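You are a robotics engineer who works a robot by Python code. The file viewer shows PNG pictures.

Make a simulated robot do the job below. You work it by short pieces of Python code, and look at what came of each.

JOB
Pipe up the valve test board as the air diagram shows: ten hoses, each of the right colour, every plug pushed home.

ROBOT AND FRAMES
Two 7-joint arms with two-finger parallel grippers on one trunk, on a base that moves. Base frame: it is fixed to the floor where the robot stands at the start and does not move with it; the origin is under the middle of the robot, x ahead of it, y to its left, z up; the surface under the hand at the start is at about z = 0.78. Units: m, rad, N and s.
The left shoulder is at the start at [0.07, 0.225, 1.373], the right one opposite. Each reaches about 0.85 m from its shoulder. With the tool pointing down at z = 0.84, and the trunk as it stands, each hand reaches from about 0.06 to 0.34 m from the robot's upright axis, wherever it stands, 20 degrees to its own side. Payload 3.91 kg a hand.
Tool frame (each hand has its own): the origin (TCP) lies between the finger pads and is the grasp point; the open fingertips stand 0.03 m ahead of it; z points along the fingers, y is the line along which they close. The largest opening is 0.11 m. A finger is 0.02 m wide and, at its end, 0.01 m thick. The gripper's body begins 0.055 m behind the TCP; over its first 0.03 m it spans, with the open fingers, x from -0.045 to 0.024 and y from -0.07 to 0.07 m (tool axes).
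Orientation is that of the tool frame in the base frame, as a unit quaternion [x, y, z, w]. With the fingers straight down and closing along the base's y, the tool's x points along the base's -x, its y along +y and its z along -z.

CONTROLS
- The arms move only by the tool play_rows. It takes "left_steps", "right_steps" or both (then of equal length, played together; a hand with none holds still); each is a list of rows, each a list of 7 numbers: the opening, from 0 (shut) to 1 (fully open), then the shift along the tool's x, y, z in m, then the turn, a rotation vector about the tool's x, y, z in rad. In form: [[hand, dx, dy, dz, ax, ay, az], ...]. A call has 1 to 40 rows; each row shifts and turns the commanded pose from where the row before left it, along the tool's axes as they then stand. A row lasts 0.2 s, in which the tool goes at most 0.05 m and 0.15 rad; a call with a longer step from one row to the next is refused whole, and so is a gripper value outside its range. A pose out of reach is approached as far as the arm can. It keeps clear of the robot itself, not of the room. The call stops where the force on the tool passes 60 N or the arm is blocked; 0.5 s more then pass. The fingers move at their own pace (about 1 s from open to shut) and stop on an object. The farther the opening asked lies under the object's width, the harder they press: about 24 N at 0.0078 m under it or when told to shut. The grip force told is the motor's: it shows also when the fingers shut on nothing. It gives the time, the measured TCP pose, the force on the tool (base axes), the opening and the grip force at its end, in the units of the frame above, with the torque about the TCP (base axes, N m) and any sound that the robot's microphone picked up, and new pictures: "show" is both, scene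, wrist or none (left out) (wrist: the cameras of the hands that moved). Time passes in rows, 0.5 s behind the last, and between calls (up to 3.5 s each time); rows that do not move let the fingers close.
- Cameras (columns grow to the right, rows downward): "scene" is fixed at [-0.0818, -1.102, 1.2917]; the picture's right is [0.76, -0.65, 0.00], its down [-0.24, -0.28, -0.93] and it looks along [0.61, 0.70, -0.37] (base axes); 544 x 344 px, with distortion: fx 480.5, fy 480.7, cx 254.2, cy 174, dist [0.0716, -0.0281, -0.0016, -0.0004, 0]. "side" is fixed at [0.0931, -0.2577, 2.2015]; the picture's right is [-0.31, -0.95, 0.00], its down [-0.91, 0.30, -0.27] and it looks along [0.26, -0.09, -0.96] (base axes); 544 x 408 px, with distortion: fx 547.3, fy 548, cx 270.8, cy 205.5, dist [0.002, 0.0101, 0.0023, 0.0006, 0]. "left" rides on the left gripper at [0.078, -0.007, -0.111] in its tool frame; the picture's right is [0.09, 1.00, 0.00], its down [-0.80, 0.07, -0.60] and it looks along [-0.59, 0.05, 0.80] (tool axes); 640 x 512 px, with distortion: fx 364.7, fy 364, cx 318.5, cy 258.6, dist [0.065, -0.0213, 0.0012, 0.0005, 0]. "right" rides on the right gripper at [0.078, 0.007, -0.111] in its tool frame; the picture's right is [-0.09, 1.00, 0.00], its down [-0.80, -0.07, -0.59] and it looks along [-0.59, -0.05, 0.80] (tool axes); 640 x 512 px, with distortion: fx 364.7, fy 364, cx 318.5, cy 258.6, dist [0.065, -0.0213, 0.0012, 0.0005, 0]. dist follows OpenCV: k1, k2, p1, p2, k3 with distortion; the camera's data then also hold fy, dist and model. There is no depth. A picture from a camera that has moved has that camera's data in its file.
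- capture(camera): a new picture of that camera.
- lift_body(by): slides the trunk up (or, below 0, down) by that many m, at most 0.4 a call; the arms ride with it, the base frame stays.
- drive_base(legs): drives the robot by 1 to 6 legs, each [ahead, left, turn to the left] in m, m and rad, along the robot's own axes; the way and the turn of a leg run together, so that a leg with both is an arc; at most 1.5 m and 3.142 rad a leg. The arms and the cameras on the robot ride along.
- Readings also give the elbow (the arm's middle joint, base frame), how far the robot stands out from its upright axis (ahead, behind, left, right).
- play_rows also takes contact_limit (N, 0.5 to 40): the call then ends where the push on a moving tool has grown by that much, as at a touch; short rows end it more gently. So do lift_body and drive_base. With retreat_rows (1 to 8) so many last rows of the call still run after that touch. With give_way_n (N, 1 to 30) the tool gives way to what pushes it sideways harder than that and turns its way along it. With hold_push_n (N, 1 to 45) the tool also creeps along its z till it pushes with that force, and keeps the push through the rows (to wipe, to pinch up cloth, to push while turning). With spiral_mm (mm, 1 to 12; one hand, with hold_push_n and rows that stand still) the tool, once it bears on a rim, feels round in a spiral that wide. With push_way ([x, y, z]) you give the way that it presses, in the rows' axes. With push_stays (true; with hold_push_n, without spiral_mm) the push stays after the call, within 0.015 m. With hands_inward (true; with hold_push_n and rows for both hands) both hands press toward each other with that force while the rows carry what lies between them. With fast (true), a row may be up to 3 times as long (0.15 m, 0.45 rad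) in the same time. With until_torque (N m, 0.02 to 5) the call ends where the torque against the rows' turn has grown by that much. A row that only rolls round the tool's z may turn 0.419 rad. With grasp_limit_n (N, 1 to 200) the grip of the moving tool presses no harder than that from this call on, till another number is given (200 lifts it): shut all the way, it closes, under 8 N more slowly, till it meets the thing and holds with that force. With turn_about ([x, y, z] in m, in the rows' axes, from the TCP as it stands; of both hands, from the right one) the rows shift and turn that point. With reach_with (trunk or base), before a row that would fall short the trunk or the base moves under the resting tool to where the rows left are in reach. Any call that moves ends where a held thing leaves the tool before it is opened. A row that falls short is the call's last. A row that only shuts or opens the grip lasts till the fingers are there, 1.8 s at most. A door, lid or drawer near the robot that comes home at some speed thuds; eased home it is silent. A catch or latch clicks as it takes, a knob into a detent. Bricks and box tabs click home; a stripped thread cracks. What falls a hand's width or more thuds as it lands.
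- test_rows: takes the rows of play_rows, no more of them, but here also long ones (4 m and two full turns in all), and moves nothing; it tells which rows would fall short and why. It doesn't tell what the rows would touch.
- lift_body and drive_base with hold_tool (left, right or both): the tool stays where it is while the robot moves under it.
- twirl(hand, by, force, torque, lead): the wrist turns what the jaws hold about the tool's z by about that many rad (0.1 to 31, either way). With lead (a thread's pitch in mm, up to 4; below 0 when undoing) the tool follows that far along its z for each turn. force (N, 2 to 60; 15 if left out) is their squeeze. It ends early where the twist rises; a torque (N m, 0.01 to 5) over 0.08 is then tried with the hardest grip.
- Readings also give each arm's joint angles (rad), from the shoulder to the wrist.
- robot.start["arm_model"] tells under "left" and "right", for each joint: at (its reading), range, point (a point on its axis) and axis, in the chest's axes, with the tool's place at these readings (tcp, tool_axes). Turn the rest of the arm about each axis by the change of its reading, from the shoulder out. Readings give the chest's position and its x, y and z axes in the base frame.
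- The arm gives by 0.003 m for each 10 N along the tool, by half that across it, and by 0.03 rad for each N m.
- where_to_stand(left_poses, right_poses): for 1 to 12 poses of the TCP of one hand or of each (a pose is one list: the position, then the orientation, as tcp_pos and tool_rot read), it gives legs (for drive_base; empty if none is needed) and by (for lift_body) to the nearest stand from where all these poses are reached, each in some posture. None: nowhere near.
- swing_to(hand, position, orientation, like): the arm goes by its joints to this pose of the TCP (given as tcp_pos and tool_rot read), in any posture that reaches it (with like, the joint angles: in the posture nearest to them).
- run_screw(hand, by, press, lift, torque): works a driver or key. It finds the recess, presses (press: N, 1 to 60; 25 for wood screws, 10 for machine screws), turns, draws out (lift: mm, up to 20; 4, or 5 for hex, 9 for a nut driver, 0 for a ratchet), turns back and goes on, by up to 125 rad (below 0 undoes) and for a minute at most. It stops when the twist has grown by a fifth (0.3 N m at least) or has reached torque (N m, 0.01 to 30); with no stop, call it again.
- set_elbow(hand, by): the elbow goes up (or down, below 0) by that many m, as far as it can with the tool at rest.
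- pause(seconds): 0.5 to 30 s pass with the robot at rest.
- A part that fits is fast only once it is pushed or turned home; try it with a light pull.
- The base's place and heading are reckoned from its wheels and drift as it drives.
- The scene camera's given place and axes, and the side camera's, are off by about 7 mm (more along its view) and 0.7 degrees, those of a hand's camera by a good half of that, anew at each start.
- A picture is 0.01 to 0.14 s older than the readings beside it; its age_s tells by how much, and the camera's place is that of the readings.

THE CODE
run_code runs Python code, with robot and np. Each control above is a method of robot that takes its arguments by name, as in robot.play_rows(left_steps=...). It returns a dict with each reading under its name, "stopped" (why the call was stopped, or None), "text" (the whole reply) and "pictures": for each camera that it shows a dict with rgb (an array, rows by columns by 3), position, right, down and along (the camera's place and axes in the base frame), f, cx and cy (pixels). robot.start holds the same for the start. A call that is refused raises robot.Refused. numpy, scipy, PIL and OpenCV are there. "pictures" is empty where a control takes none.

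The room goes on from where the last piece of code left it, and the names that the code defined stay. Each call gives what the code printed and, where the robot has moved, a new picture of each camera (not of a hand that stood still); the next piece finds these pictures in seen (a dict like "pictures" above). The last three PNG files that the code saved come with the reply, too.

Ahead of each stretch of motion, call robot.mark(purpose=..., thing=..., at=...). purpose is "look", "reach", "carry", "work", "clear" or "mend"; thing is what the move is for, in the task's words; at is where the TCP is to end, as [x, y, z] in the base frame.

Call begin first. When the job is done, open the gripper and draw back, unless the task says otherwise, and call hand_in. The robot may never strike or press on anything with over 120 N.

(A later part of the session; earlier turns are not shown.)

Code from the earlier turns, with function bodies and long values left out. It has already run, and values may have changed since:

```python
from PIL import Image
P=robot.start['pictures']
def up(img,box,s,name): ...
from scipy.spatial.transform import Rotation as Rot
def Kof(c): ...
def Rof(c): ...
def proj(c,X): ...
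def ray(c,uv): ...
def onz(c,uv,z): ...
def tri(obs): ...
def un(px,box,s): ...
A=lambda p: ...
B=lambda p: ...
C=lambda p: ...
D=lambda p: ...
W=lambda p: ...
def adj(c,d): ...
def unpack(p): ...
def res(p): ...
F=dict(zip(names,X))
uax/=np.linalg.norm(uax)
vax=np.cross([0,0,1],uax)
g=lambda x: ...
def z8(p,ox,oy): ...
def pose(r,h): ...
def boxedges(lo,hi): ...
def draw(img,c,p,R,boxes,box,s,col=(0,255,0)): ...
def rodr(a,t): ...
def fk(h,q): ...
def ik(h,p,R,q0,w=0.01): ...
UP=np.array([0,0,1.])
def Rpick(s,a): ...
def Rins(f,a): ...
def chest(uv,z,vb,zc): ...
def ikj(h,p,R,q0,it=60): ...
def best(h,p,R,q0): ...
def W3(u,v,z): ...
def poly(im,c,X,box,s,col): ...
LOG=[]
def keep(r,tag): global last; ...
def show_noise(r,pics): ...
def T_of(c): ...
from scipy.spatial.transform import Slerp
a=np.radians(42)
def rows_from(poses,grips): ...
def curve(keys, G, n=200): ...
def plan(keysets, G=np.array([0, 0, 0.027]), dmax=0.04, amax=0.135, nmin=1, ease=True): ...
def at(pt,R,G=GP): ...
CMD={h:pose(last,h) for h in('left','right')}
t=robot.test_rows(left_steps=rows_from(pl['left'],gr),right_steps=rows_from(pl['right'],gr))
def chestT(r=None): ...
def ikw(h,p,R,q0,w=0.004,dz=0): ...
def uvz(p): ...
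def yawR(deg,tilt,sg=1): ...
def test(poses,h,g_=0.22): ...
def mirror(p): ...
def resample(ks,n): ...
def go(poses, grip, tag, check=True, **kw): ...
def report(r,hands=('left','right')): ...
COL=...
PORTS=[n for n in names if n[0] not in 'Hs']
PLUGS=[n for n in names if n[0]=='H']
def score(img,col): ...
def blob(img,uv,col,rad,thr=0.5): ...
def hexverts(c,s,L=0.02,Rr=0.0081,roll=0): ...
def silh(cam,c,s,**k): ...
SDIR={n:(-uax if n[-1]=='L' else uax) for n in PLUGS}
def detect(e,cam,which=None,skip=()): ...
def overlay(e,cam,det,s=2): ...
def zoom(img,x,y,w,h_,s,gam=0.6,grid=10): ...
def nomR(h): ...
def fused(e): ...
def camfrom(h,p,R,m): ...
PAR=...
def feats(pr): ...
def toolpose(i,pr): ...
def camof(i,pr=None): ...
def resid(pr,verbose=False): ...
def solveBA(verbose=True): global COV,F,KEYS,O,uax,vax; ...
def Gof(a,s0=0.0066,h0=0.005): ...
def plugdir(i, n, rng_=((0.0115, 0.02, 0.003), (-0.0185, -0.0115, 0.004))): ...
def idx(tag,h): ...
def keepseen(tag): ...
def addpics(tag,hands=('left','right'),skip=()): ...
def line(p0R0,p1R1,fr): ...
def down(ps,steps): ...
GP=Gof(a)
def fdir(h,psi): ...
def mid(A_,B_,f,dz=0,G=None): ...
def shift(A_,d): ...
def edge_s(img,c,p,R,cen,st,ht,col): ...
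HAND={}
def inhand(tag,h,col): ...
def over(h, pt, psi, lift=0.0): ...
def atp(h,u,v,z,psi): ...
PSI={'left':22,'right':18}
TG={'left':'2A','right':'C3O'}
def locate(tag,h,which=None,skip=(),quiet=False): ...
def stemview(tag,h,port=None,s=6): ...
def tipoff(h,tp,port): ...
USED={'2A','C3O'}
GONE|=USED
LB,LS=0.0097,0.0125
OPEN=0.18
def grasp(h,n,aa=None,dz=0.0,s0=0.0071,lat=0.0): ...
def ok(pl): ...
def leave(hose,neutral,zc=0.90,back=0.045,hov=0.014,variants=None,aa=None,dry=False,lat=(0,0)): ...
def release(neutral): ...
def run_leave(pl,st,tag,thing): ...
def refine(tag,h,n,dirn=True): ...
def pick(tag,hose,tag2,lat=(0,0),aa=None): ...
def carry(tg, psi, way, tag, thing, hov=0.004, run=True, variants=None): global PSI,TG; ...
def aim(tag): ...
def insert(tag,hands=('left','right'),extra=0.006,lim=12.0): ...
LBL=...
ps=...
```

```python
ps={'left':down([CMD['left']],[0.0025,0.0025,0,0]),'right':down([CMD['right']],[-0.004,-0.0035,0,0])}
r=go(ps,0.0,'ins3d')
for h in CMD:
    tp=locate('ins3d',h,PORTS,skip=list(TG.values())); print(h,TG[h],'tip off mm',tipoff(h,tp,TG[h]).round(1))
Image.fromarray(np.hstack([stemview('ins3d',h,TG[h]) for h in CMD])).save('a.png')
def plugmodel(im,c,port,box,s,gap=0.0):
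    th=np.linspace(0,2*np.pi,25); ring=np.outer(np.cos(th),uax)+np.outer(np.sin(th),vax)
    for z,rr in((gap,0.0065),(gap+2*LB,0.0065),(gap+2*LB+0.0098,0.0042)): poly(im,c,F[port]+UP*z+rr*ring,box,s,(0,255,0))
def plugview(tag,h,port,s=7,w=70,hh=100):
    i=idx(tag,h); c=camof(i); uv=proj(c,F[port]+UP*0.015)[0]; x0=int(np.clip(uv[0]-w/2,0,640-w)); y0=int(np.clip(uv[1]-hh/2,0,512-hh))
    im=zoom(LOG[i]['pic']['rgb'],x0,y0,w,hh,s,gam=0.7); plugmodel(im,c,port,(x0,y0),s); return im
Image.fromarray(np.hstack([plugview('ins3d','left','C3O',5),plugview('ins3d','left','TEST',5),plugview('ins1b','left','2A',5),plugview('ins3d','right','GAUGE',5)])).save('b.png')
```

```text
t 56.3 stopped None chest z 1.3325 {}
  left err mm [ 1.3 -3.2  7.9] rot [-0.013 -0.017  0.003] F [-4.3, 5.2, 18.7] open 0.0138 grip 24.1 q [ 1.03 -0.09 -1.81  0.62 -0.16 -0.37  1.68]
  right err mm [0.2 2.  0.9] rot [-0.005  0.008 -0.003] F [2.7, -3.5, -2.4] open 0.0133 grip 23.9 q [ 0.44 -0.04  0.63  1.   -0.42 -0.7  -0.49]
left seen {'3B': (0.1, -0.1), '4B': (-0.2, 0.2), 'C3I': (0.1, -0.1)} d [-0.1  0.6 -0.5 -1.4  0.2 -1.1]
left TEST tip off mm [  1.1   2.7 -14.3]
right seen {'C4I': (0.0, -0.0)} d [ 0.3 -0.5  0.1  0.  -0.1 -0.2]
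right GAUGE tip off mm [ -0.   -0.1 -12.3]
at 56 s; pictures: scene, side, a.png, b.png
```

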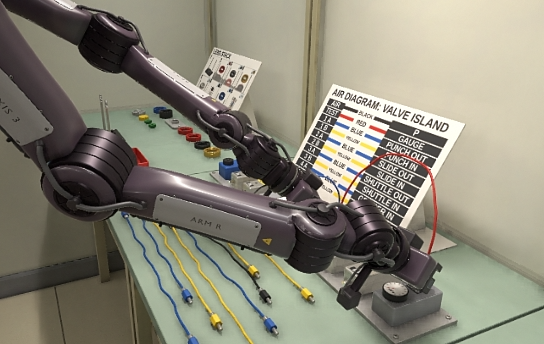

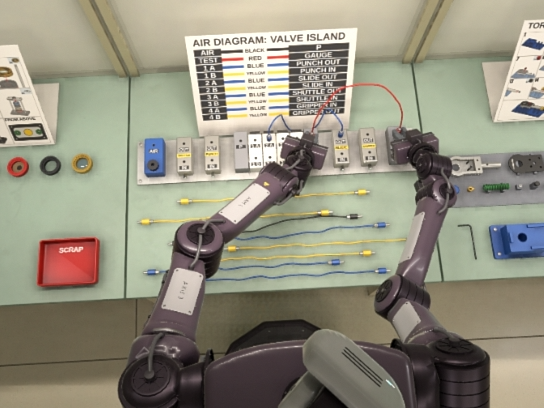

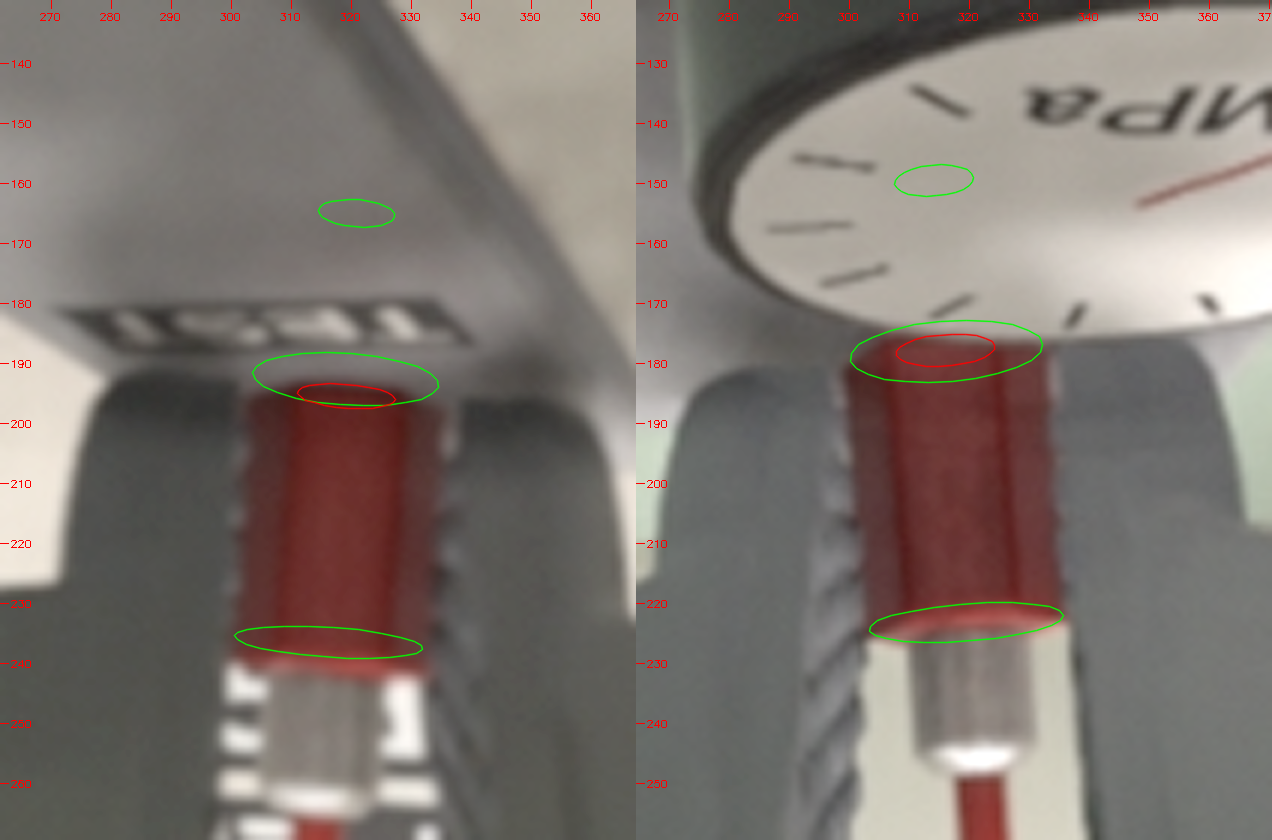

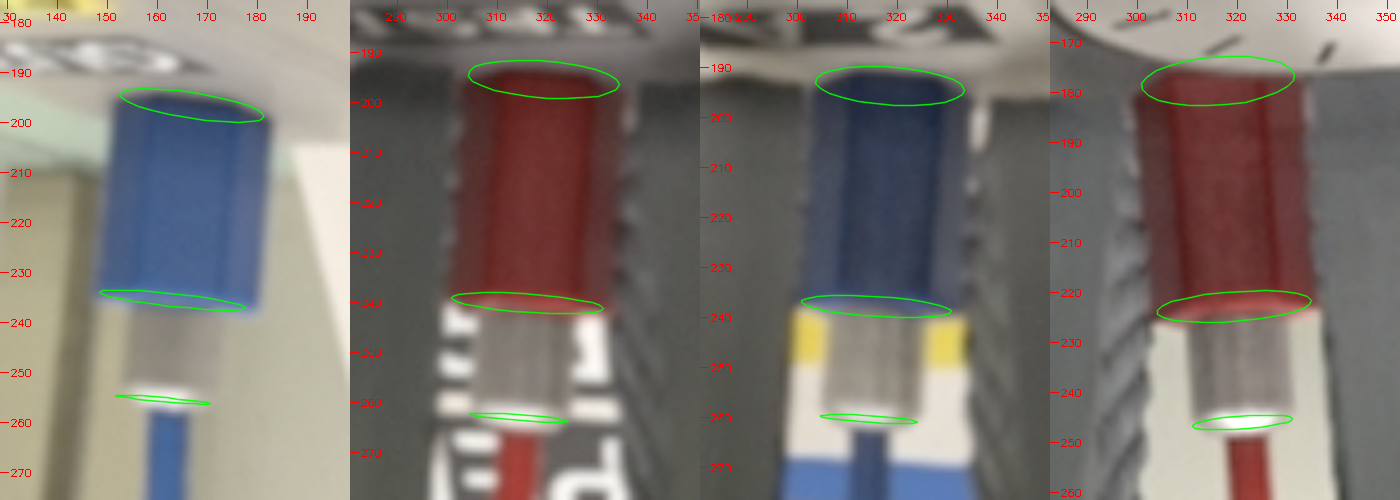

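```python
USED|={'TEST','GAUGE'}; GONE|=USED
i=idx('grip3','left'); c=camof(i)
Q=onz(c,[(181,194),(149,286)],0.787); d=Q[0]-Q[1]; SDIR['H6L']=d/np.linalg.norm(d); print(np.degrees(np.arctan2(d@vax,-d@uax)),np.linalg.norm(d))
_=refine('grip3','left','H6L'); SDIR['H6L']=_[1]; print(np.degrees(np.arctan2(SDIR['H6L']@vax,-SDIR['H6L']@uax)))
print(plugdir(idx('lift','left'),'H6L')[1])
_=refine('grip3','right','H6R')
s=SDIR['H6L']; w=np.cross(UP,s)
for q in onz(c,[(121,150),(122,200),(122,250),(120,280),(118,310)],0.783): print('black hose s,w',((q-F['H6L'])@s).round(4),((q-F['H6L'])@w).round(4))
Q=onz(c,[(123,24),(118,120)],0.787); d=Q[0]-Q[1]; print('H5L',uvz(Q.mean(0)),uvz(F['H5L']),np.degrees(np.arctan2(d@vax,-d@uax))); SDIR['H5L']=d/np.linalg.norm(d)
CMD0=dict(CMD); NEU={h:toolpose(idx('ins3d',h),PAR) for h in CMD}
for h in CMD: print((NEU[h][0]-CMD[h][0])*1000)
def leave(hose,NEU,zc=0.90,back=0.045,hov=0.014,variants=None,aa=None,lat=(0,0),up=0.01):
    st={h:(NEU[h][0],CMD[h][1]) for h in CMD}
    for fr,rf,dz in variants or [(0.6,0.6,0.0),(0.6,0.5,0.0),(0.75,0.5,-0.02),(0.85,0.55,-0.04),(0.4,0.6,0.0),(0.5,0.7,-0.02)]:
        K={}
        for h,e_,lt in(('left','L',lat[0]),('right','R',lat[1])):
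            k1=shift(st[h],-st[h][1][:,2]*back+UP*up); k4=grasp(h,hose+e_,aa,hov,lat=lt); k3=grasp(h,hose+e_,aa,hov+0.02,lat=lt)
            R=Slerp([0,1],Rot.from_matrix([k1[1],k3[1]]))(rf).as_matrix(); pt=(k1[0]+k1[1]@GP)*(1-fr)+(k3[0]+k3[1]@GP)*fr; pt[2]=zc+dz
            K[h]=[st[h],k1,at(pt,R,GP),k3,k4]
        pl=plan(K,GP,dmax=0.035); good,t=ok({h:[CMD[h]]+pl[h] for h in pl})
        if good: print('ok',(fr,rf,dz),len(pl['left'])); return pl,st
        print((fr,rf,dz),t[:500])
res_=leave('H6',NEU)
```

```text
12.37418156542194 0.04052355746846544
left H6L moved mm [-0.2  0.2  0. ] area 1.11 edge corr 0.15 len 0.02 dir -2.1 cmd-pose [  74.  -324.    35.9] others ['H2L']
14.456852454999542
-1.088819462275094
right H6R moved mm [-1.3  0.5  0. ] area 1.01 edge corr -1.15 len 0.0204 dir 0.4 cmd-pose [ 124.9 -140.8   45.1] others []
black hose s,w 0.0316 0.0325
black hose s,w 0.0112 0.0244
black hose s,w -0.0089 0.0167
black hose s,w -0.021 0.0129
black hose s,w -0.0328 0.009
H5L [-0.2808 -0.2658  0.787 ] [-0.2788 -0.2669  0.787 ] -2.932895247447861
[ 1.4354 -1.377   7.6203]
[-0.1301  1.0758  1.3698]
ok (0.6, 0.6, 0.0) 19
at 56 s; pictures: scene, side
```

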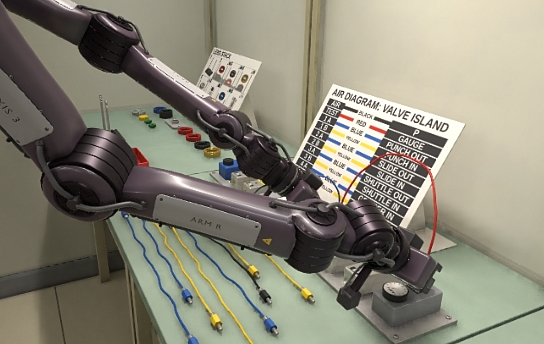

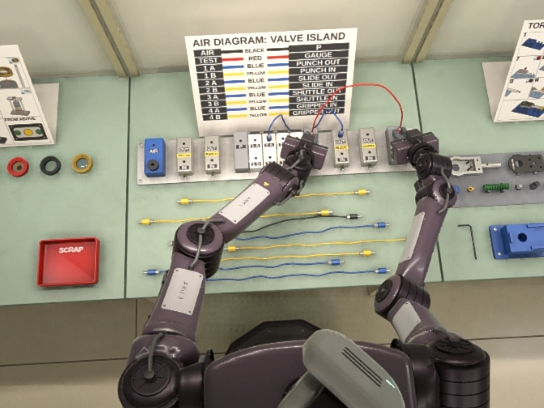

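```python
pl,st=res_
print(ok({h:[CMD[h]]+pl[h]+[grasp(h,'H6'+e_)] for h,e_ in(('left','L'),('right','R'))}))
r=run_leave(pl,st,'hov6','blue hose, both plugs')
for h,e_ in(('left','L'),('right','R')): CMD[h],_=refine('hov6',h,'H6'+e_)
```

```text
(True, 'every row is in reach')
t 61.6 stopped None chest z 1.3323 {}
  left err mm [-0.5  1.2 -2.1] rot [-0.001  0.002 -0.003] F [-0.3, 1.1, 0.0] open 0.0196 grip 0.1 q [ 1.29 -0.   -2.36  1.18 -1.4  -0.34  1.17]
  right err mm [1.  2.1 1.9] rot [-0.001  0.01  -0.001] F [1.0, 0.7, 0.4] open 0.0195 grip 0.0 q [ 0.33  0.36 -0.76  1.36 -0.44 -1.83 -0.54]
left H6L moved mm [ 0.2 -0.4  0. ] area 0.99 edge corr -0.49 len 0.0205 dir 1.5 cmd-pose [ 0.6 -2.2  0.5] others ['H10L', 'H2L', 'H5L', 'H8L']
right H6R moved mm [1.1 0.1 0. ] area 1.01 edge corr -0.9 len 0.0207 dir -0.4 cmd-pose [-0.6 -2.5 -2.2] others ['H10R']
at 62 s; pictures: scene, right, left, side
```

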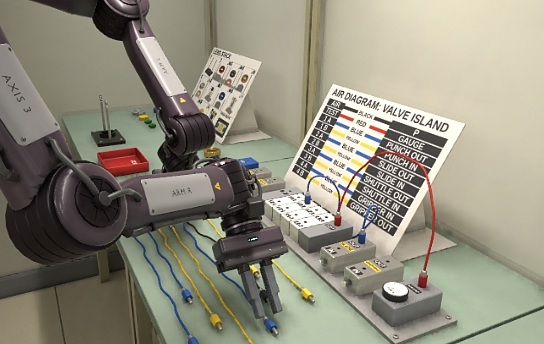

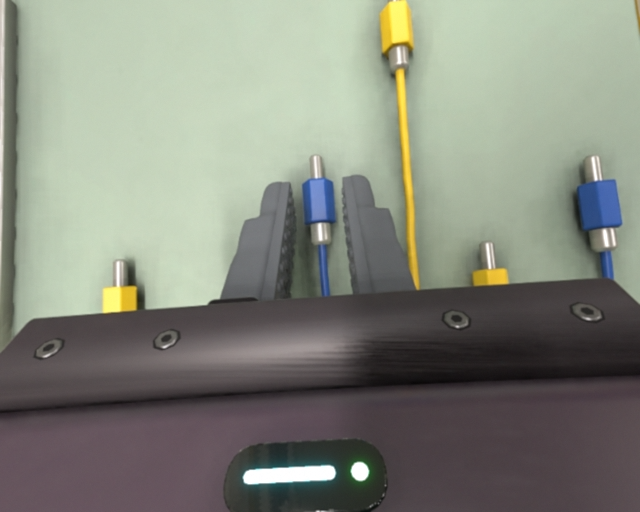

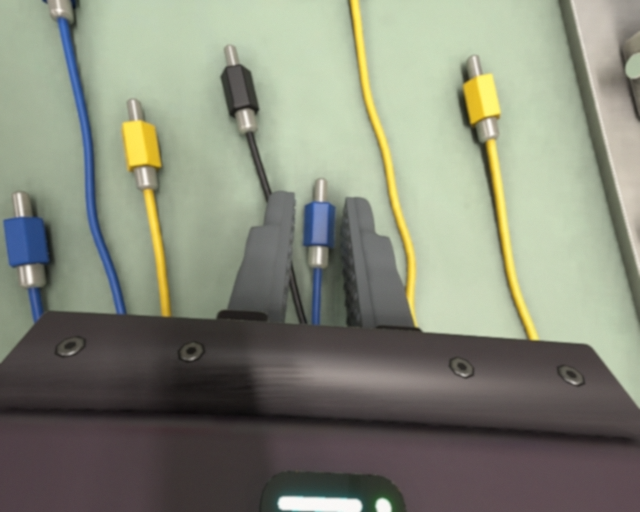

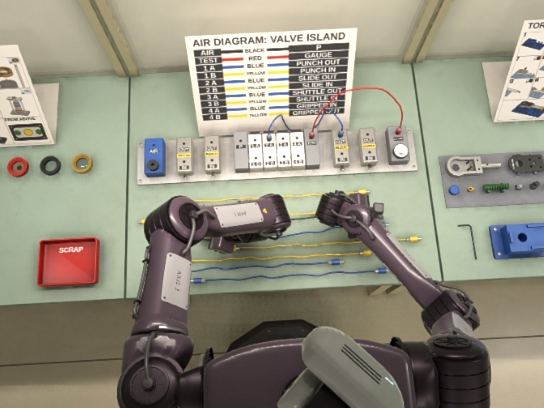

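```python
w=np.cross(UP,SDIR['H6L'])
gL=lambda dz,lw:shift(grasp('left','H6L',dz=dz),-w*lw)
gR=lambda dz:grasp('right','H6R',dz=dz)
ps={'left':[CMD['left'],gL(0.010,0),gL(0.0055,0.0005),gL(0.0042,0.003),gL(0.0042,0.0065),gL(0.0035,0.0085),gL(0.0012,0.0085),gL(0.0002,0.0085)],
    'right':[CMD['right']]+[gR(z) for z in(0.012,0.009,0.006,0.004,0.0025,0.001,0.0002)]}
robot.mark(purpose='reach',thing='blue hose, both plugs',at=[float(x) for x in ps['left'][-1][0]])
r=go(ps,OPEN,'down6')
F['H6L']=F['H6L']-w*0.004
for h,e_ in(('left','L'),('right','R')):
    CMD[h],_=refine('down6',h,'H6'+e_); print((grasp(h,'H6'+e_)[0]-CMD[h][0])*1000)
Image.fromarray(zoom(r['pictures']['left']['rgb'],240,130,160,190,5)).save('a.png')
```

```text
t 63.3 stopped None chest z 1.3323 {}
  left err mm [ 1.8 -2.3 -0.8] rot [-0.001 -0.    -0.004] F [-0.8, 0.0, 0.0] open 0.0196 grip 0.1 q [ 1.25 -0.04 -2.37  1.07 -1.37 -0.33  1.11]
  right err mm [-0.6  0.1  0.2] rot [0.006 0.002 0.001] F [-0.7, -0.5, 0.4] open 0.0195 grip 0.2 q [ 0.34  0.37 -0.79  1.31 -0.44 -1.78 -0.52]
left H6L moved mm [1.2 4.2 0. ] area 1.01 edge corr -0.54 len 0.0206 dir -3.9 cmd-pose [-0.6  2.5 -0.7] others ['H2L', 'H5L', 'H8L']
[-0.729   2.4999 -0.8637]
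right H6R moved mm [-0.1 -0.2  0. ] area 1.01 edge corr -0.79 len 0.0206 dir -1.0 cmd-pose [ 0.7  0.7 -1. ] others []
[ 0.541   0.8018 -1.2206]
at 63 s; pictures: scene, right, left, side, a.png
```

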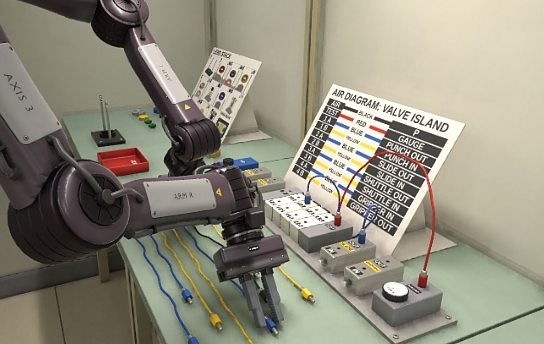

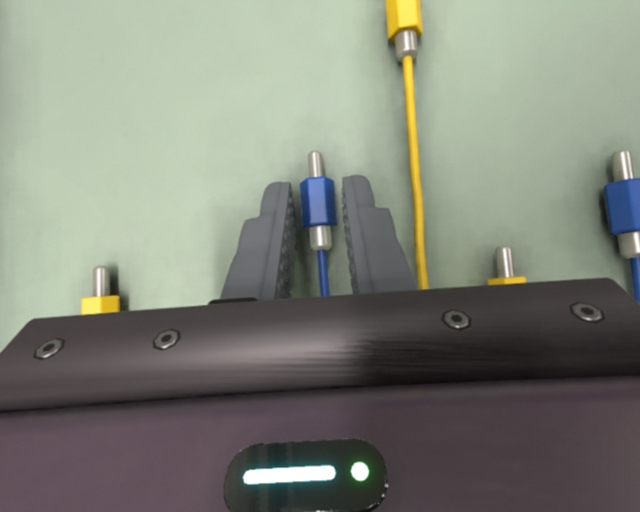

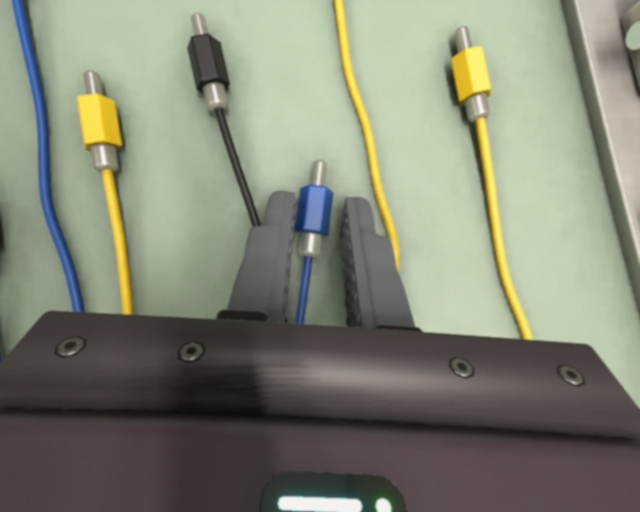

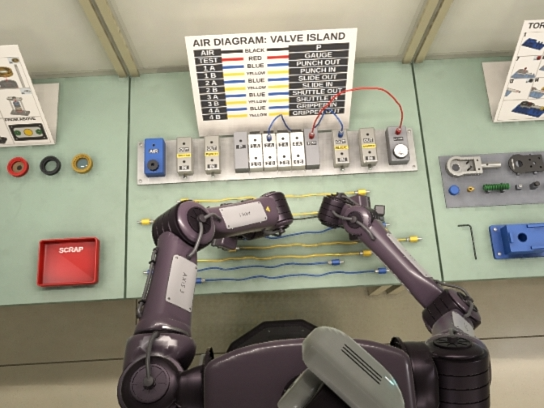

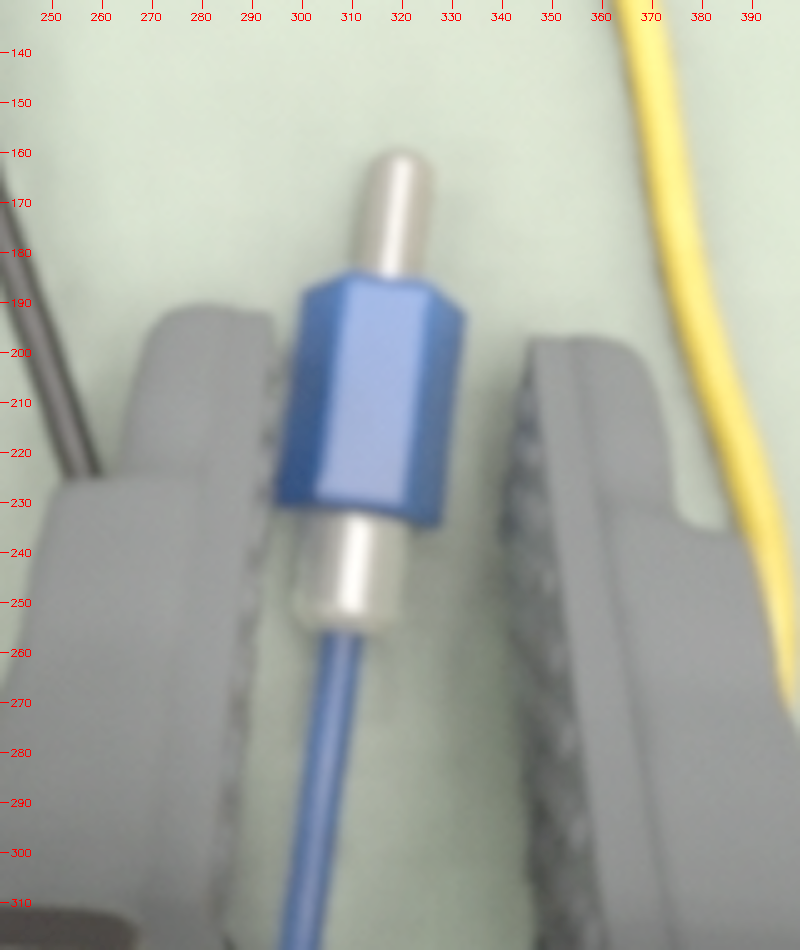

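```python
def shut(gs,tag2,hose):
    r=go({h:[CMD[h],gs[h],gs[h],gs[h]] for h in gs},[OPEN,0,0],tag2)
    GONE.update({hose+'L',hose+'R'})
    for h in CMD:
        CMD[h]=locate(tag2,h,quiet=True); inhand(tag2,h,COL[hose])
    Image.fromarray(np.hstack([stemview(tag2,h) for h in('left','right')])).save('a.png'); return r
gl=grasp('left','H6L',dz=-0.0002,s0=0.0068); gl=shift(gl,-w*((gl[0]-CMD['left'][0])@w)*0.7)
r=shut({'left':gl,'right':grasp('right','H6R',dz=-0.0002,s0=0.0068)},'grip6','H6')
```

```text
t 64.3 stopped None chest z 1.3323 {}
  left err mm [ 0.7  0.1 -0.6] rot [-0.001  0.002 -0.002] F [-0.2, 0.2, 0.9] open 0.0136 grip 23.8 q [ 1.24 -0.04 -2.37  1.07 -1.37 -0.33  1.11]
  right err mm [0.1 0.6 0.7] rot [-0.001 -0.003 -0.   ] F [-0.6, -0.3, -0.7] open 0.0138 grip 23.7 q [ 0.34  0.37 -0.8   1.31 -0.43 -1.78 -0.51]
left centre [-0.001   0.      0.0305] len 0.0206 tilt 41.92 front margin mm 2.51 lower corner under axis mm 5.01
right centre [-0.0009  0.      0.0305] len 0.0208 tilt 42.03 front margin mm 2.59 lower corner under axis mm 5.11
at 64 s; pictures: scene, right, left, side, a.png
```

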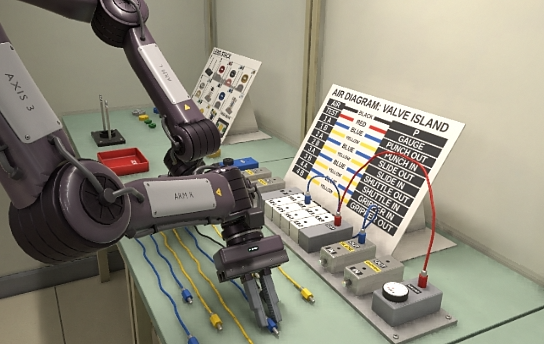

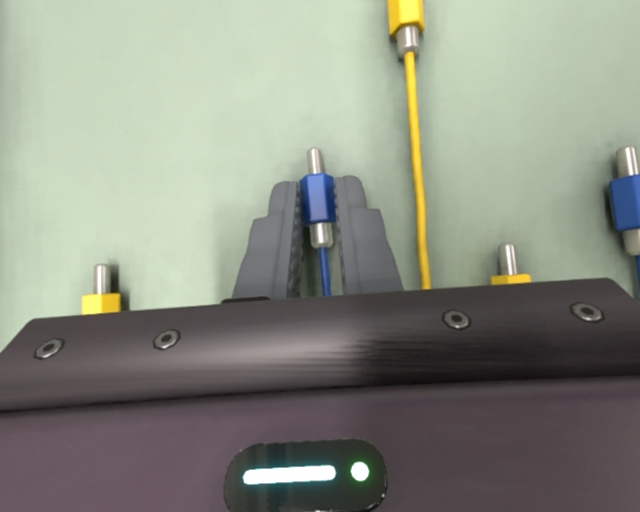

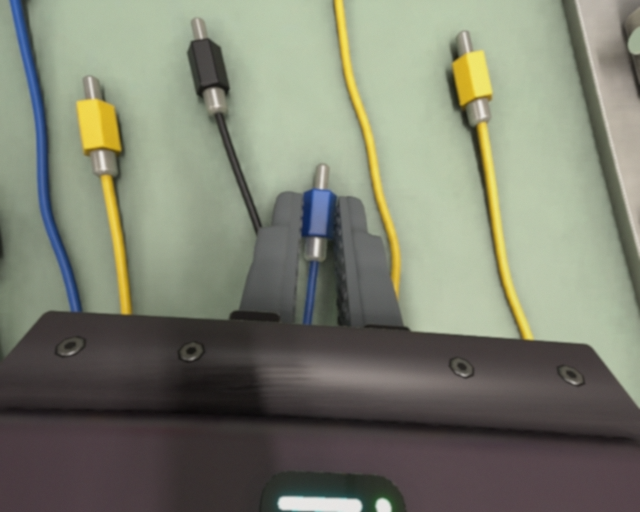

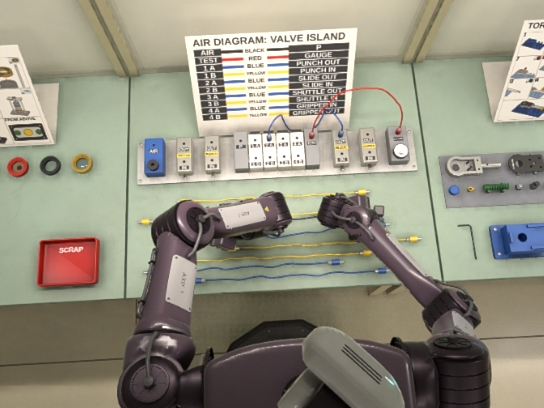

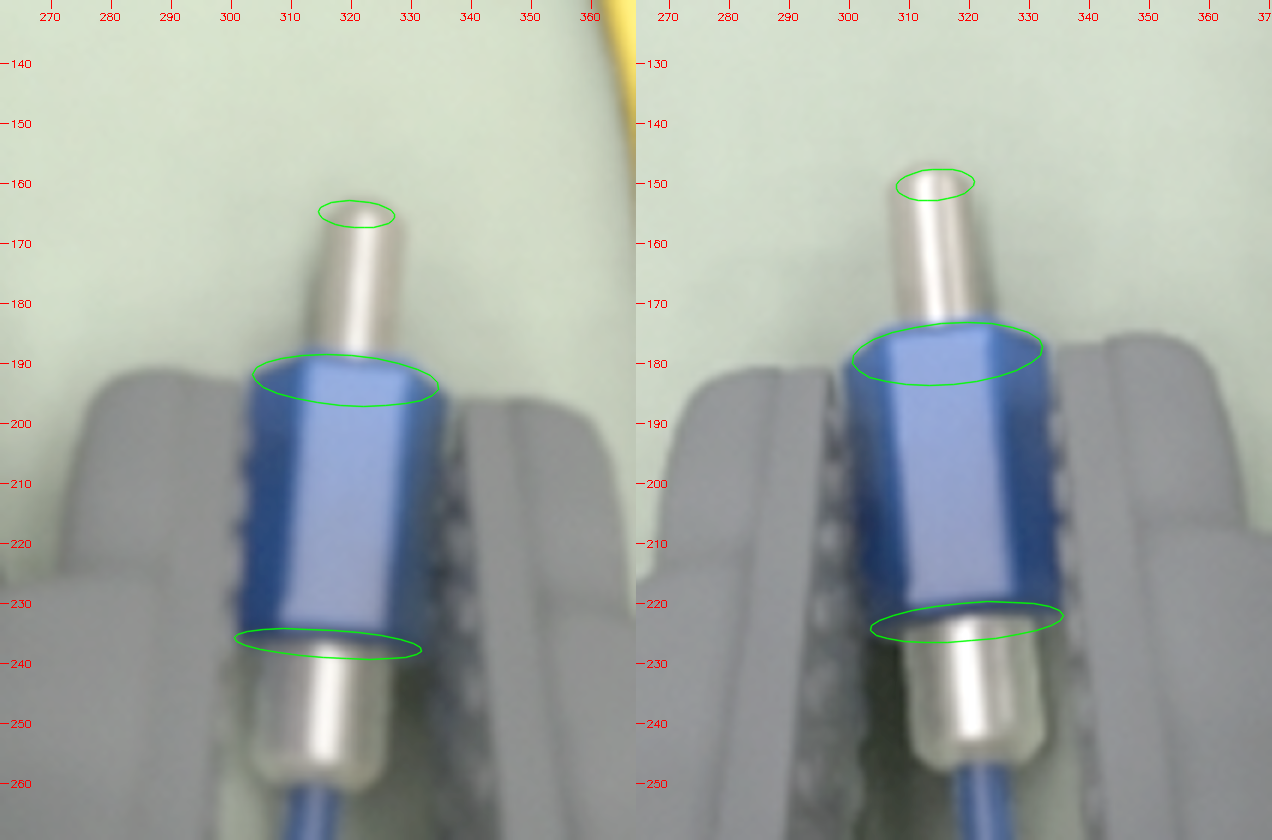

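```python
r=carry(('C2O','1A'),(25,25),[((-0.27,-0.08,0.93),(-0.02,-0.08,0.93)),((-0.27,0.04,0.93),(-0.05,0.04,0.935)),((-0.19,0.04,0.89),(-0.06,0.035,0.895))],'over6','blue hose to PUNCH OUT and 1A')
```

```text
31 rows
t 71.4 stopped None chest z 1.3315 {}
  left err mm [1.6 0.9 0.7] rot [-0.     0.001  0.001] F [-0.1, 1.3, 0.0] open 0.0136 grip 24.3 q [ 1.17  0.64 -1.92  1.15 -0.06 -0.12  1.59]
  right err mm [ 0.3  1.4 -3.2] rot [0.001 0.007 0.002] F [0.0, -0.4, -0.2] open 0.0138 grip 23.8 q [ 0.51 -0.17 -0.46  0.86 -0.03 -0.55  0.11]
left seen {'3A': (-0.1, 0.0), 'C1I': (-0.1, 0.0), 'C1O': (0.0, 0.1), 'C2I': (-0.1, -0.0), 'C2O': (0.5, -0.1)} d [ 0.1  0.9 -0.8 -0.6  0.1  1.6]
left C2O tip off mm [-3.1  0.7  3.6] axis [-0.002 -0.001 -1.   ]
right seen {'1A': (0.6, 0.9), '1B': (-0.1, -0.1), '2B': (0.2, -0.0), '3A': (-0.2, 0.0), 'C1O': (0.0, 0.0), 'P': (-0.4, -0.1)} d [ 1.1 -0.1 -0.2 -0.   0.9  1.3]
right 1A tip off mm [-1.1  0.5  0.7] axis [-0.008  0.001 -1.   ]
at 71 s; pictures: scene, right, left, side, a.png
```

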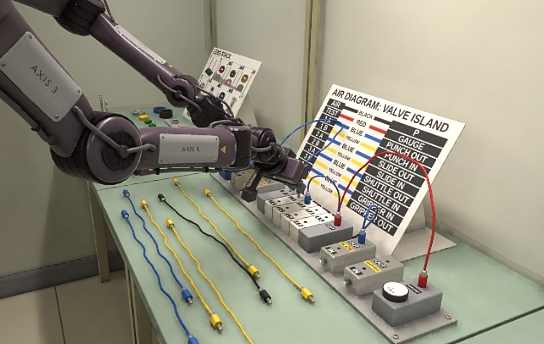

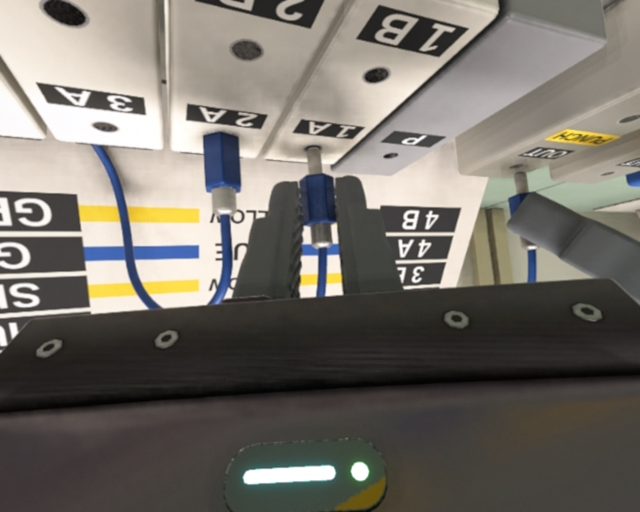

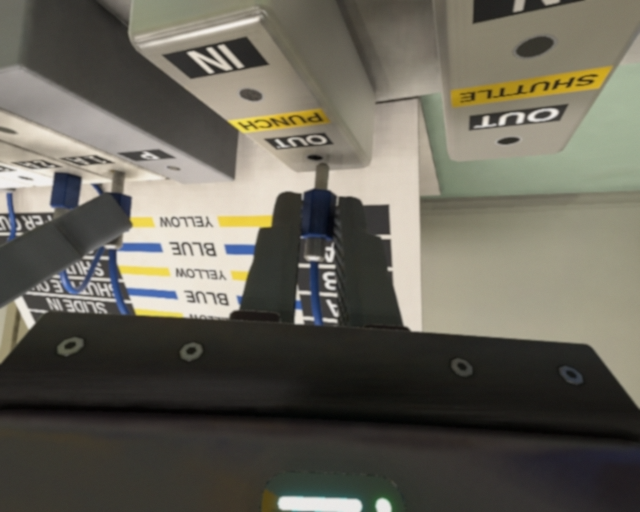

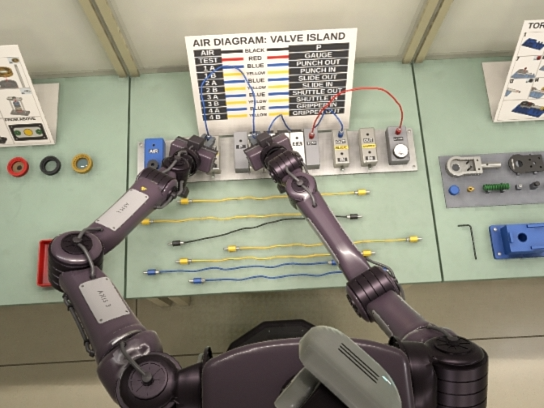

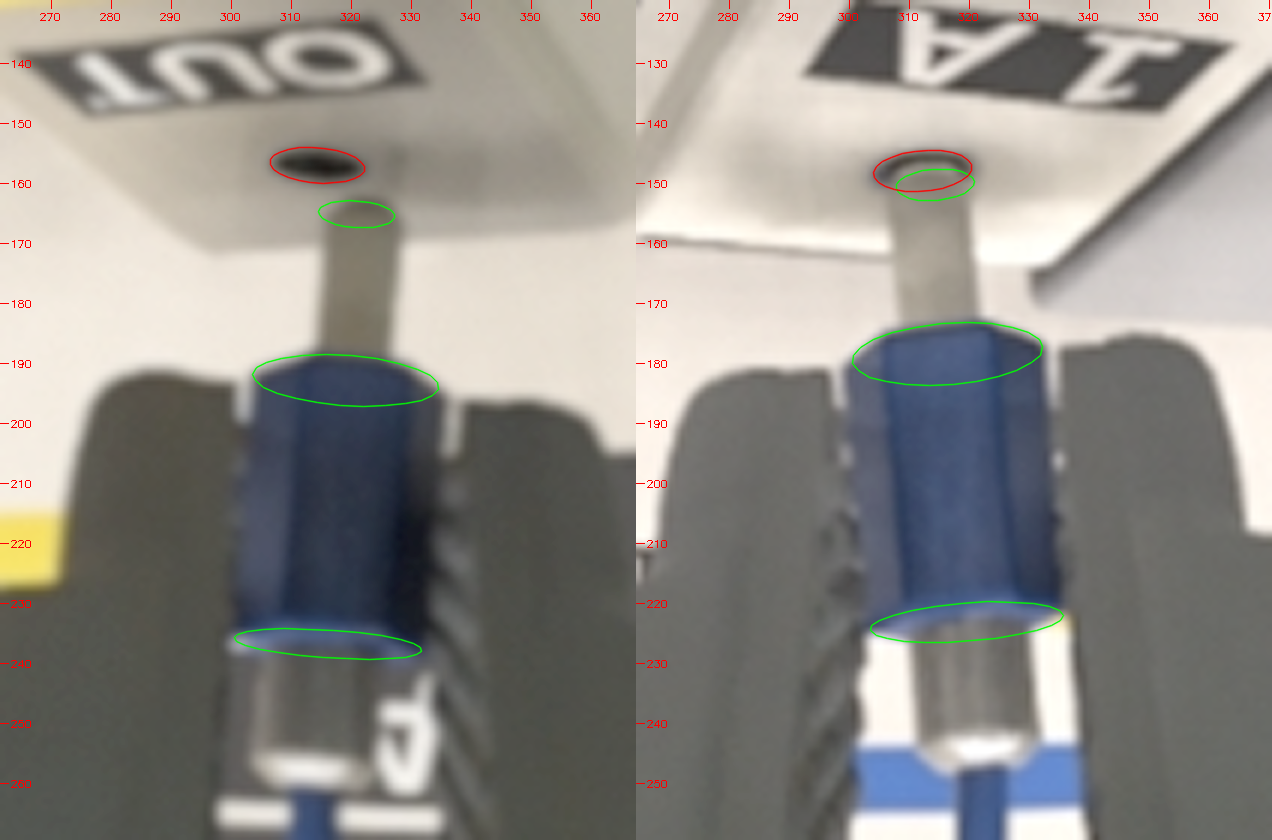

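```python
def relief(h):
    pc=np.array(last['chest position']); sh=pc+0.07*vax+(-0.11 if h=='left' else 0.11)*uax
    d=sh-F[TG[h]]; d[2]=0; return d/np.linalg.norm(d)
def status(tag,hands=('left','right')):
    o={}
    for h in hands:
        tp=locate(tag,h,PORTS,skip=list(TG.values()),quiet=True); o[h]=tipoff(h,tp,TG[h]); print(h,TG[h],'tip off mm',o[h].round(1),list(LOG[idx(tag,h)]['det']))
    return o
def insert(tag,hands=('left','right'),extra=0.009):
    robot.mark(purpose='work',thing='plugs into '+' and '.join(LBL.get(TG[h],TG[h]) for h in hands),at=[float(x) for x in over(hands[0],F[TG[hands[0]]],PSI[hands[0]])[0]])
    ps={}
    for h in hands:
        z0=tipoff(h,CMD[h],TG[h])[2]/1000
        ps[h]=[CMD[h]]+[over(h,F[TG[h]],PSI[h],LS+l) for l in(max(z0-0.001,0.0015),max(min(z0-0.002,0.0025),0.0012),0.0005,-0.0015,-0.004,-0.006)]
    r=go(ps,0.0,tag+'a',contact_limit=7.5); o=status(tag+'a',hands)
    if r['stopped'] or any(o[h][2]>-2.0 for h in hands):
        Image.fromarray(np.hstack([stemview(tag+'a',h,TG[h]) for h in hands])).save('a.png'); return r
    return push(tag,hands,extra)
def push(tag,hands=('left','right'),extra=0.009):
    ps={}
    for h in hands:
        Fh=np.array(last[h+'_wrist_force']); Fh[2]=0; d0=Fh*0.00025 if np.linalg.norm(Fh)>1.2 else Fh*0
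        ps[h]=[CMD[h]]+[shift(over(h,F[TG[h]],PSI[h],l),d0+relief(h)*k) for l,k in((0.003,0.0002),(0.0,0.0004),(-0.003,0.0007),(-0.0055,0.001),(-extra+0.0015,0.0012),(-extra,0.0013),(-extra,0.0013))]
    r=go(ps,0.0,tag); status(tag,hands)
    Image.fromarray(np.hstack([plugview(tag,h,TG[h]) for h in hands])).save('a.png')
    return r
HAND['left'][0][1]+=0.0004; HAND['right'][0][1]-=0.0004
r=insert('ins6')
```

```text
t 73.0 stopped None chest z 1.3318 {}
  left err mm [ 0.1 -2.1  2.4] rot [-0.006 -0.003 -0.001] F [0.7, -0.2, 3.9] open 0.0136 grip 24.0 q [ 1.17  0.62 -1.95  1.12 -0.03 -0.12  1.61]
  right err mm [-1.6 -0.1  3. ] rot [-0.003 -0.005 -0.002] F [1.0, 0.9, 3.0] open 0.0138 grip 23.9 q [ 0.5  -0.17 -0.47  0.85 -0.01 -0.53  0.11]
left C2O tip off mm [ 0.5  0.7 -3.8] ['C1I', 'C1O', 'C2I']
right 1A tip off mm [ 0.2 -0.3 -2.8] ['1B', '2B', '3A', '3B', 'C1O', 'P']
t 74.5 stopped None chest z 1.3318 {'heard': 'snap, snap'}
  left err mm [ 1.1 -1.2  8. ] rot [-0.012 -0.019  0.006] F [0.9, 2.9, 14.4] open 0.0136 grip 24.2 q [ 1.13  0.59 -1.95  1.07  0.   -0.11  1.6 ]
  right err mm [ 0.3 -0.3  8.7] rot [-0.004 -0.022 -0.01 ] F [2.0, -1.4, 10.7] open 0.0138 grip 24.3 q [ 0.52 -0.18 -0.47  0.78 -0.01 -0.47  0.11]
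left C2O tip off mm [  0.4   1.1 -12.7] ['C1I']
right 1A tip off mm [  0.    0.6 -12.4] ['1B', '2B', '3A', '3B', 'C1O']
at 75 s; pictures: scene, right, left, side, a.png
```

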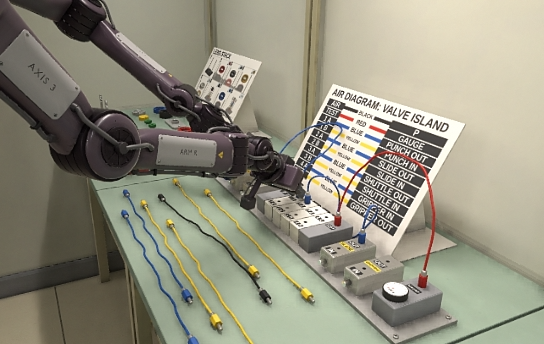

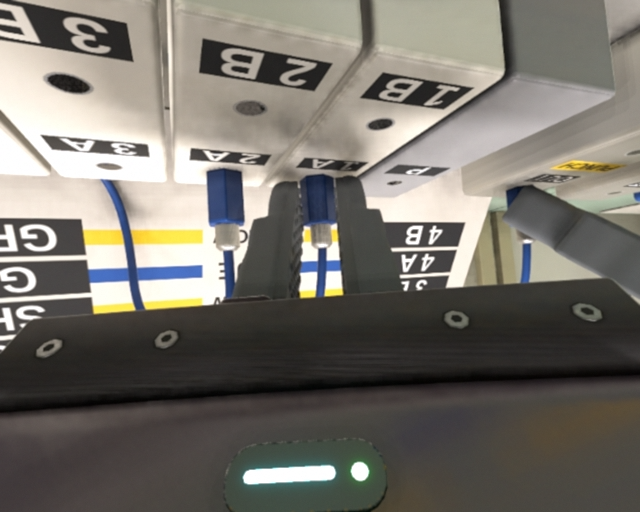

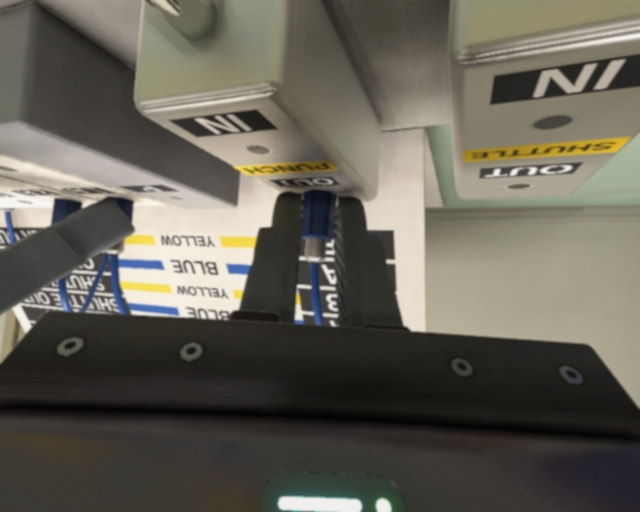

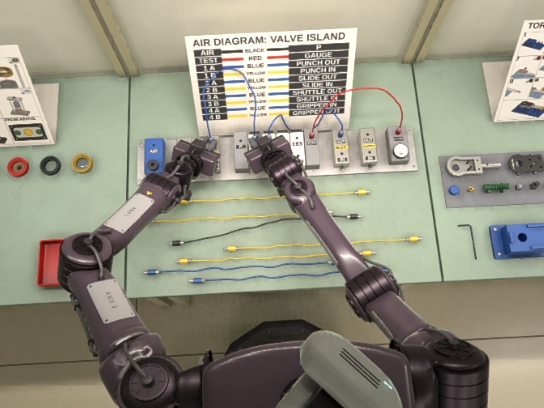

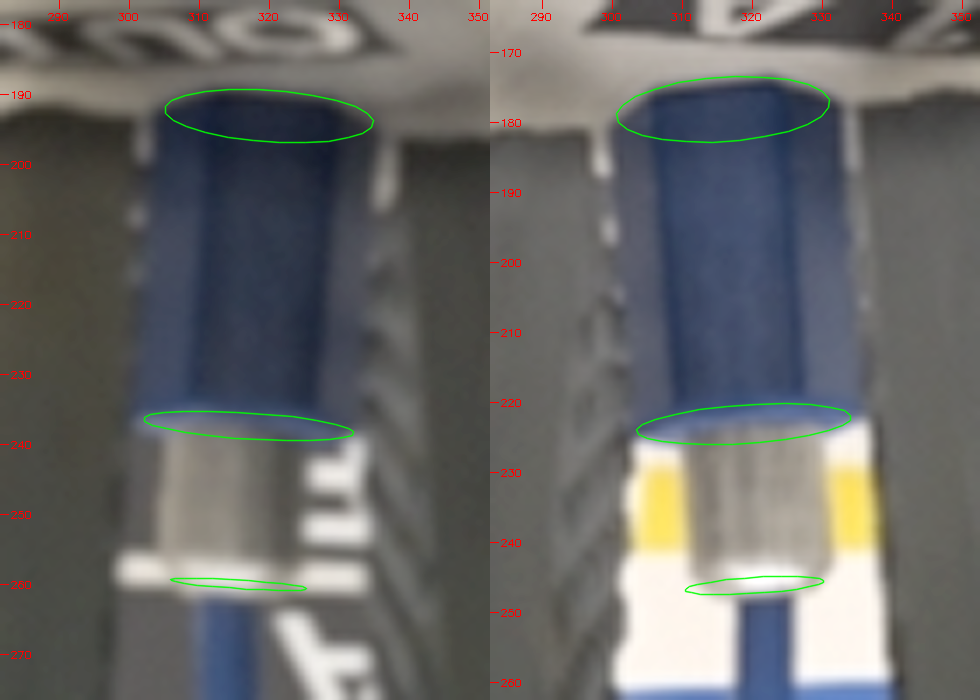

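```python
USED|={'C2O','1A'}; GONE|=USED
def sidecheck(ns):
    c=adj(P['side'],PAR['side']); img=seen['side']['rgb']
    for n in ns:
        uv=proj(c,F[n])[0]; b=blob(img,uv,COL[n[:-1]],4.0)
        print(n,None if b is None else ((1000*(uvz(onz(c,b[0],0.788)[0])-uvz(F[n]))).round(1),round(b[1],1)))
sidecheck([n for n in PLUGS if n not in GONE])
NEU={h:toolpose(idx('ins6',h),PAR) for h in CMD}
res_=leave('H5',NEU,hov=0.016)
pl,st=res_
t=ok({h:[CMD[h]]+pl[h]+[grasp(h,'H5'+e_)] for h,e_ in(('left','L'),('right','R'))}); print(t)
if t[0]:
    r=run_leave(pl,st,'hov5','black hose, both plugs')
    for h,e_ in(('left','L'),('right','R')): CMD[h],d=refine('hov5',h,'H5'+e_)
    Image.fromarray(np.hstack([zoom(r['pictures']['left']['rgb'],262,150,106,130,6),zoom(r['pictures']['right']['rgb'],265,140,106,130,6)])).save('a.png')
```

```text
H10L (array([ 0.1, -1.2,  1. ]), 38.4)
H10R (array([5. , 4.6, 1. ]), 4.4)
H2L (array([ 0.2, -1.7,  1. ]), 44.3)
H2R (array([-0.2, -0.1,  1. ]), 42.4)
H4L None
H4R None
H5L None
H5R (array([-0.2, -0.5,  1. ]), 44.0)
H7L (array([ 0.5, -0.9,  1. ]), 51.1)
H7R (array([-0.6, -0.8,  1. ]), 49.4)
H8L (array([ 0.6, -0.7,  1. ]), 51.8)
H8R (array([-0.3, -0.7,  1. ]), 53.1)
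H9L (array([ 0.2, -1. ,  1. ]), 37.0)
H9R None
(0.6, 0.6, 0.0) right hand would fall short: row 16 (row 16: the arm would meet the other arm; short by 0.007 m and 0.035 rad; another posture of the arm reaches the last pose; with reach_with the robot looks for a place from which the rows are in reach)
(0.6, 0.5, 0.0) right hand would fall short: row 16 (row 16: the arm would meet the other arm; short by 0.006 m and 0.035 rad; another posture of the arm reaches the last pose; with reach_with the robot looks for a place from which the rows are in reach)
(0.75, 0.5, -0.02) right hand would fall short: row 16 (row 16: the arm would meet the other arm; short by 0.005 m and 0.035 rad; another posture of the arm reaches the last pose; with reach_with the robot looks for a place from which the rows are in reach)
(0.85, 0.55, -0.04) right hand would fall short: row 17 (row 17: the arm would meet the other arm; short by 0.004 m and 0.035 rad; another posture of the arm reaches the last pose; with reach_with the robot looks for a place from which the rows are in reach)
(0.4, 0.6, 0.0) right hand would fall short: row 19 (row 19: the arm would meet the other arm; short by 0.008 m and 0.035 rad; another posture of the arm reaches the last pose; with reach_with the robot looks for a place from which the rows are in reach)
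(0.5, 0.7, -0.02) right hand would fall short: row 19 (row 19: the arm would meet the other arm; short by 0.009 m and 0.035 rad; another posture of the arm reaches the last pose; with reach_with the robot looks for a place from which the rows are in reach)
Traceback (most recent call last):
  File "code48", line 11, in <module>
    pl,st=res_
    ^^^^^
TypeError: cannot unpack non-iterable NoneType object
at 75 s; pictures: scene, side
```

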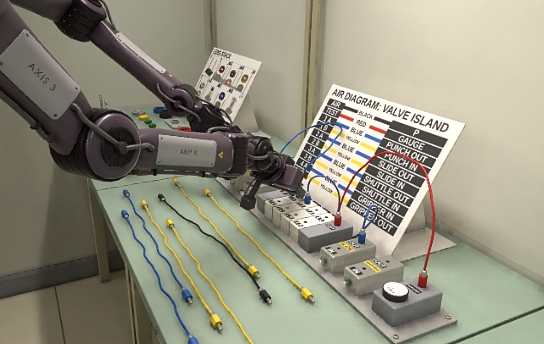

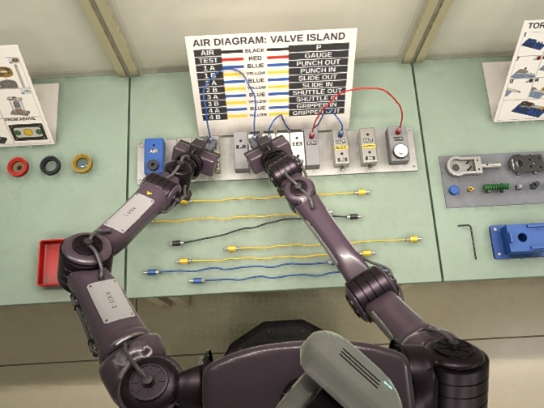

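```python
def leave(hose,NEU,zc=0.90,back=0.045,hov=0.016,variants=None,aa=None,lat=(0,0),up=0.01,final=True):
    st={h:(NEU[h][0],CMD[h][1]) for h in CMD}; aa=a if aa is None else aa
    for fr,rf,dz,da in variants or [(0.6,0.6,0.0,0),(0.6,0.55,0.0,6),(0.75,0.5,-0.02,6),(0.75,0.5,-0.02,12),(0.4,0.5,0.0,6)]:
        K={}
        for h,e_,lt in(('left','L',lat[0]),('right','R',lat[1])):
            k1=shift(st[h],-st[h][1][:,2]*back+UP*up); k4=grasp(h,hose+e_,aa,hov,lat=lt); k3=grasp(h,hose+e_,aa-np.radians(da),hov+0.02,lat=lt)
            R=Slerp([0,1],Rot.from_matrix([k1[1],k3[1]]))(rf).as_matrix(); pt=(k1[0]+k1[1]@GP)*(1-fr)+(k3[0]+k3[1]@GP)*fr; pt[2]=zc+dz
            K[h]=[st[h],k1,at(pt,R,GP),k3,k4]
        pl=plan(K,GP,dmax=0.035); good,t=ok({h:[CMD[h]]+pl[h]+([grasp(h,hose+e_,aa)] if final else []) for h,e_ in(('left','L'),('right','R'))})
        if good: print('ok',(fr,rf,dz,da),len(pl['left'])); return pl,st
        print((fr,rf,dz,da),len(pl['left']),t[:500])
res_=leave('H5',NEU)
if res_ is None: res_=leave('H5',NEU,aa=np.radians(39))
```

```text
(0.6, 0.6, 0.0, 0) 17 right hand would fall short: row 16 (row 16: the arm would meet the other arm; short by 0.007 m and 0.035 rad; another posture of the arm reaches the last pose; with reach_with the robot looks for a place from which the rows are in reach)
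(0.6, 0.55, 0.0, 6) 17 right hand would fall short: row 17 (row 17: the arm would meet the other arm; short by 0.003 m and 0.017 rad; another posture of the arm reaches the last pose; with reach_with the robot looks for a place from which the rows are in reach)
ok (0.75, 0.5, -0.02, 6) 17
at 75 s; pictures: scene, side
```

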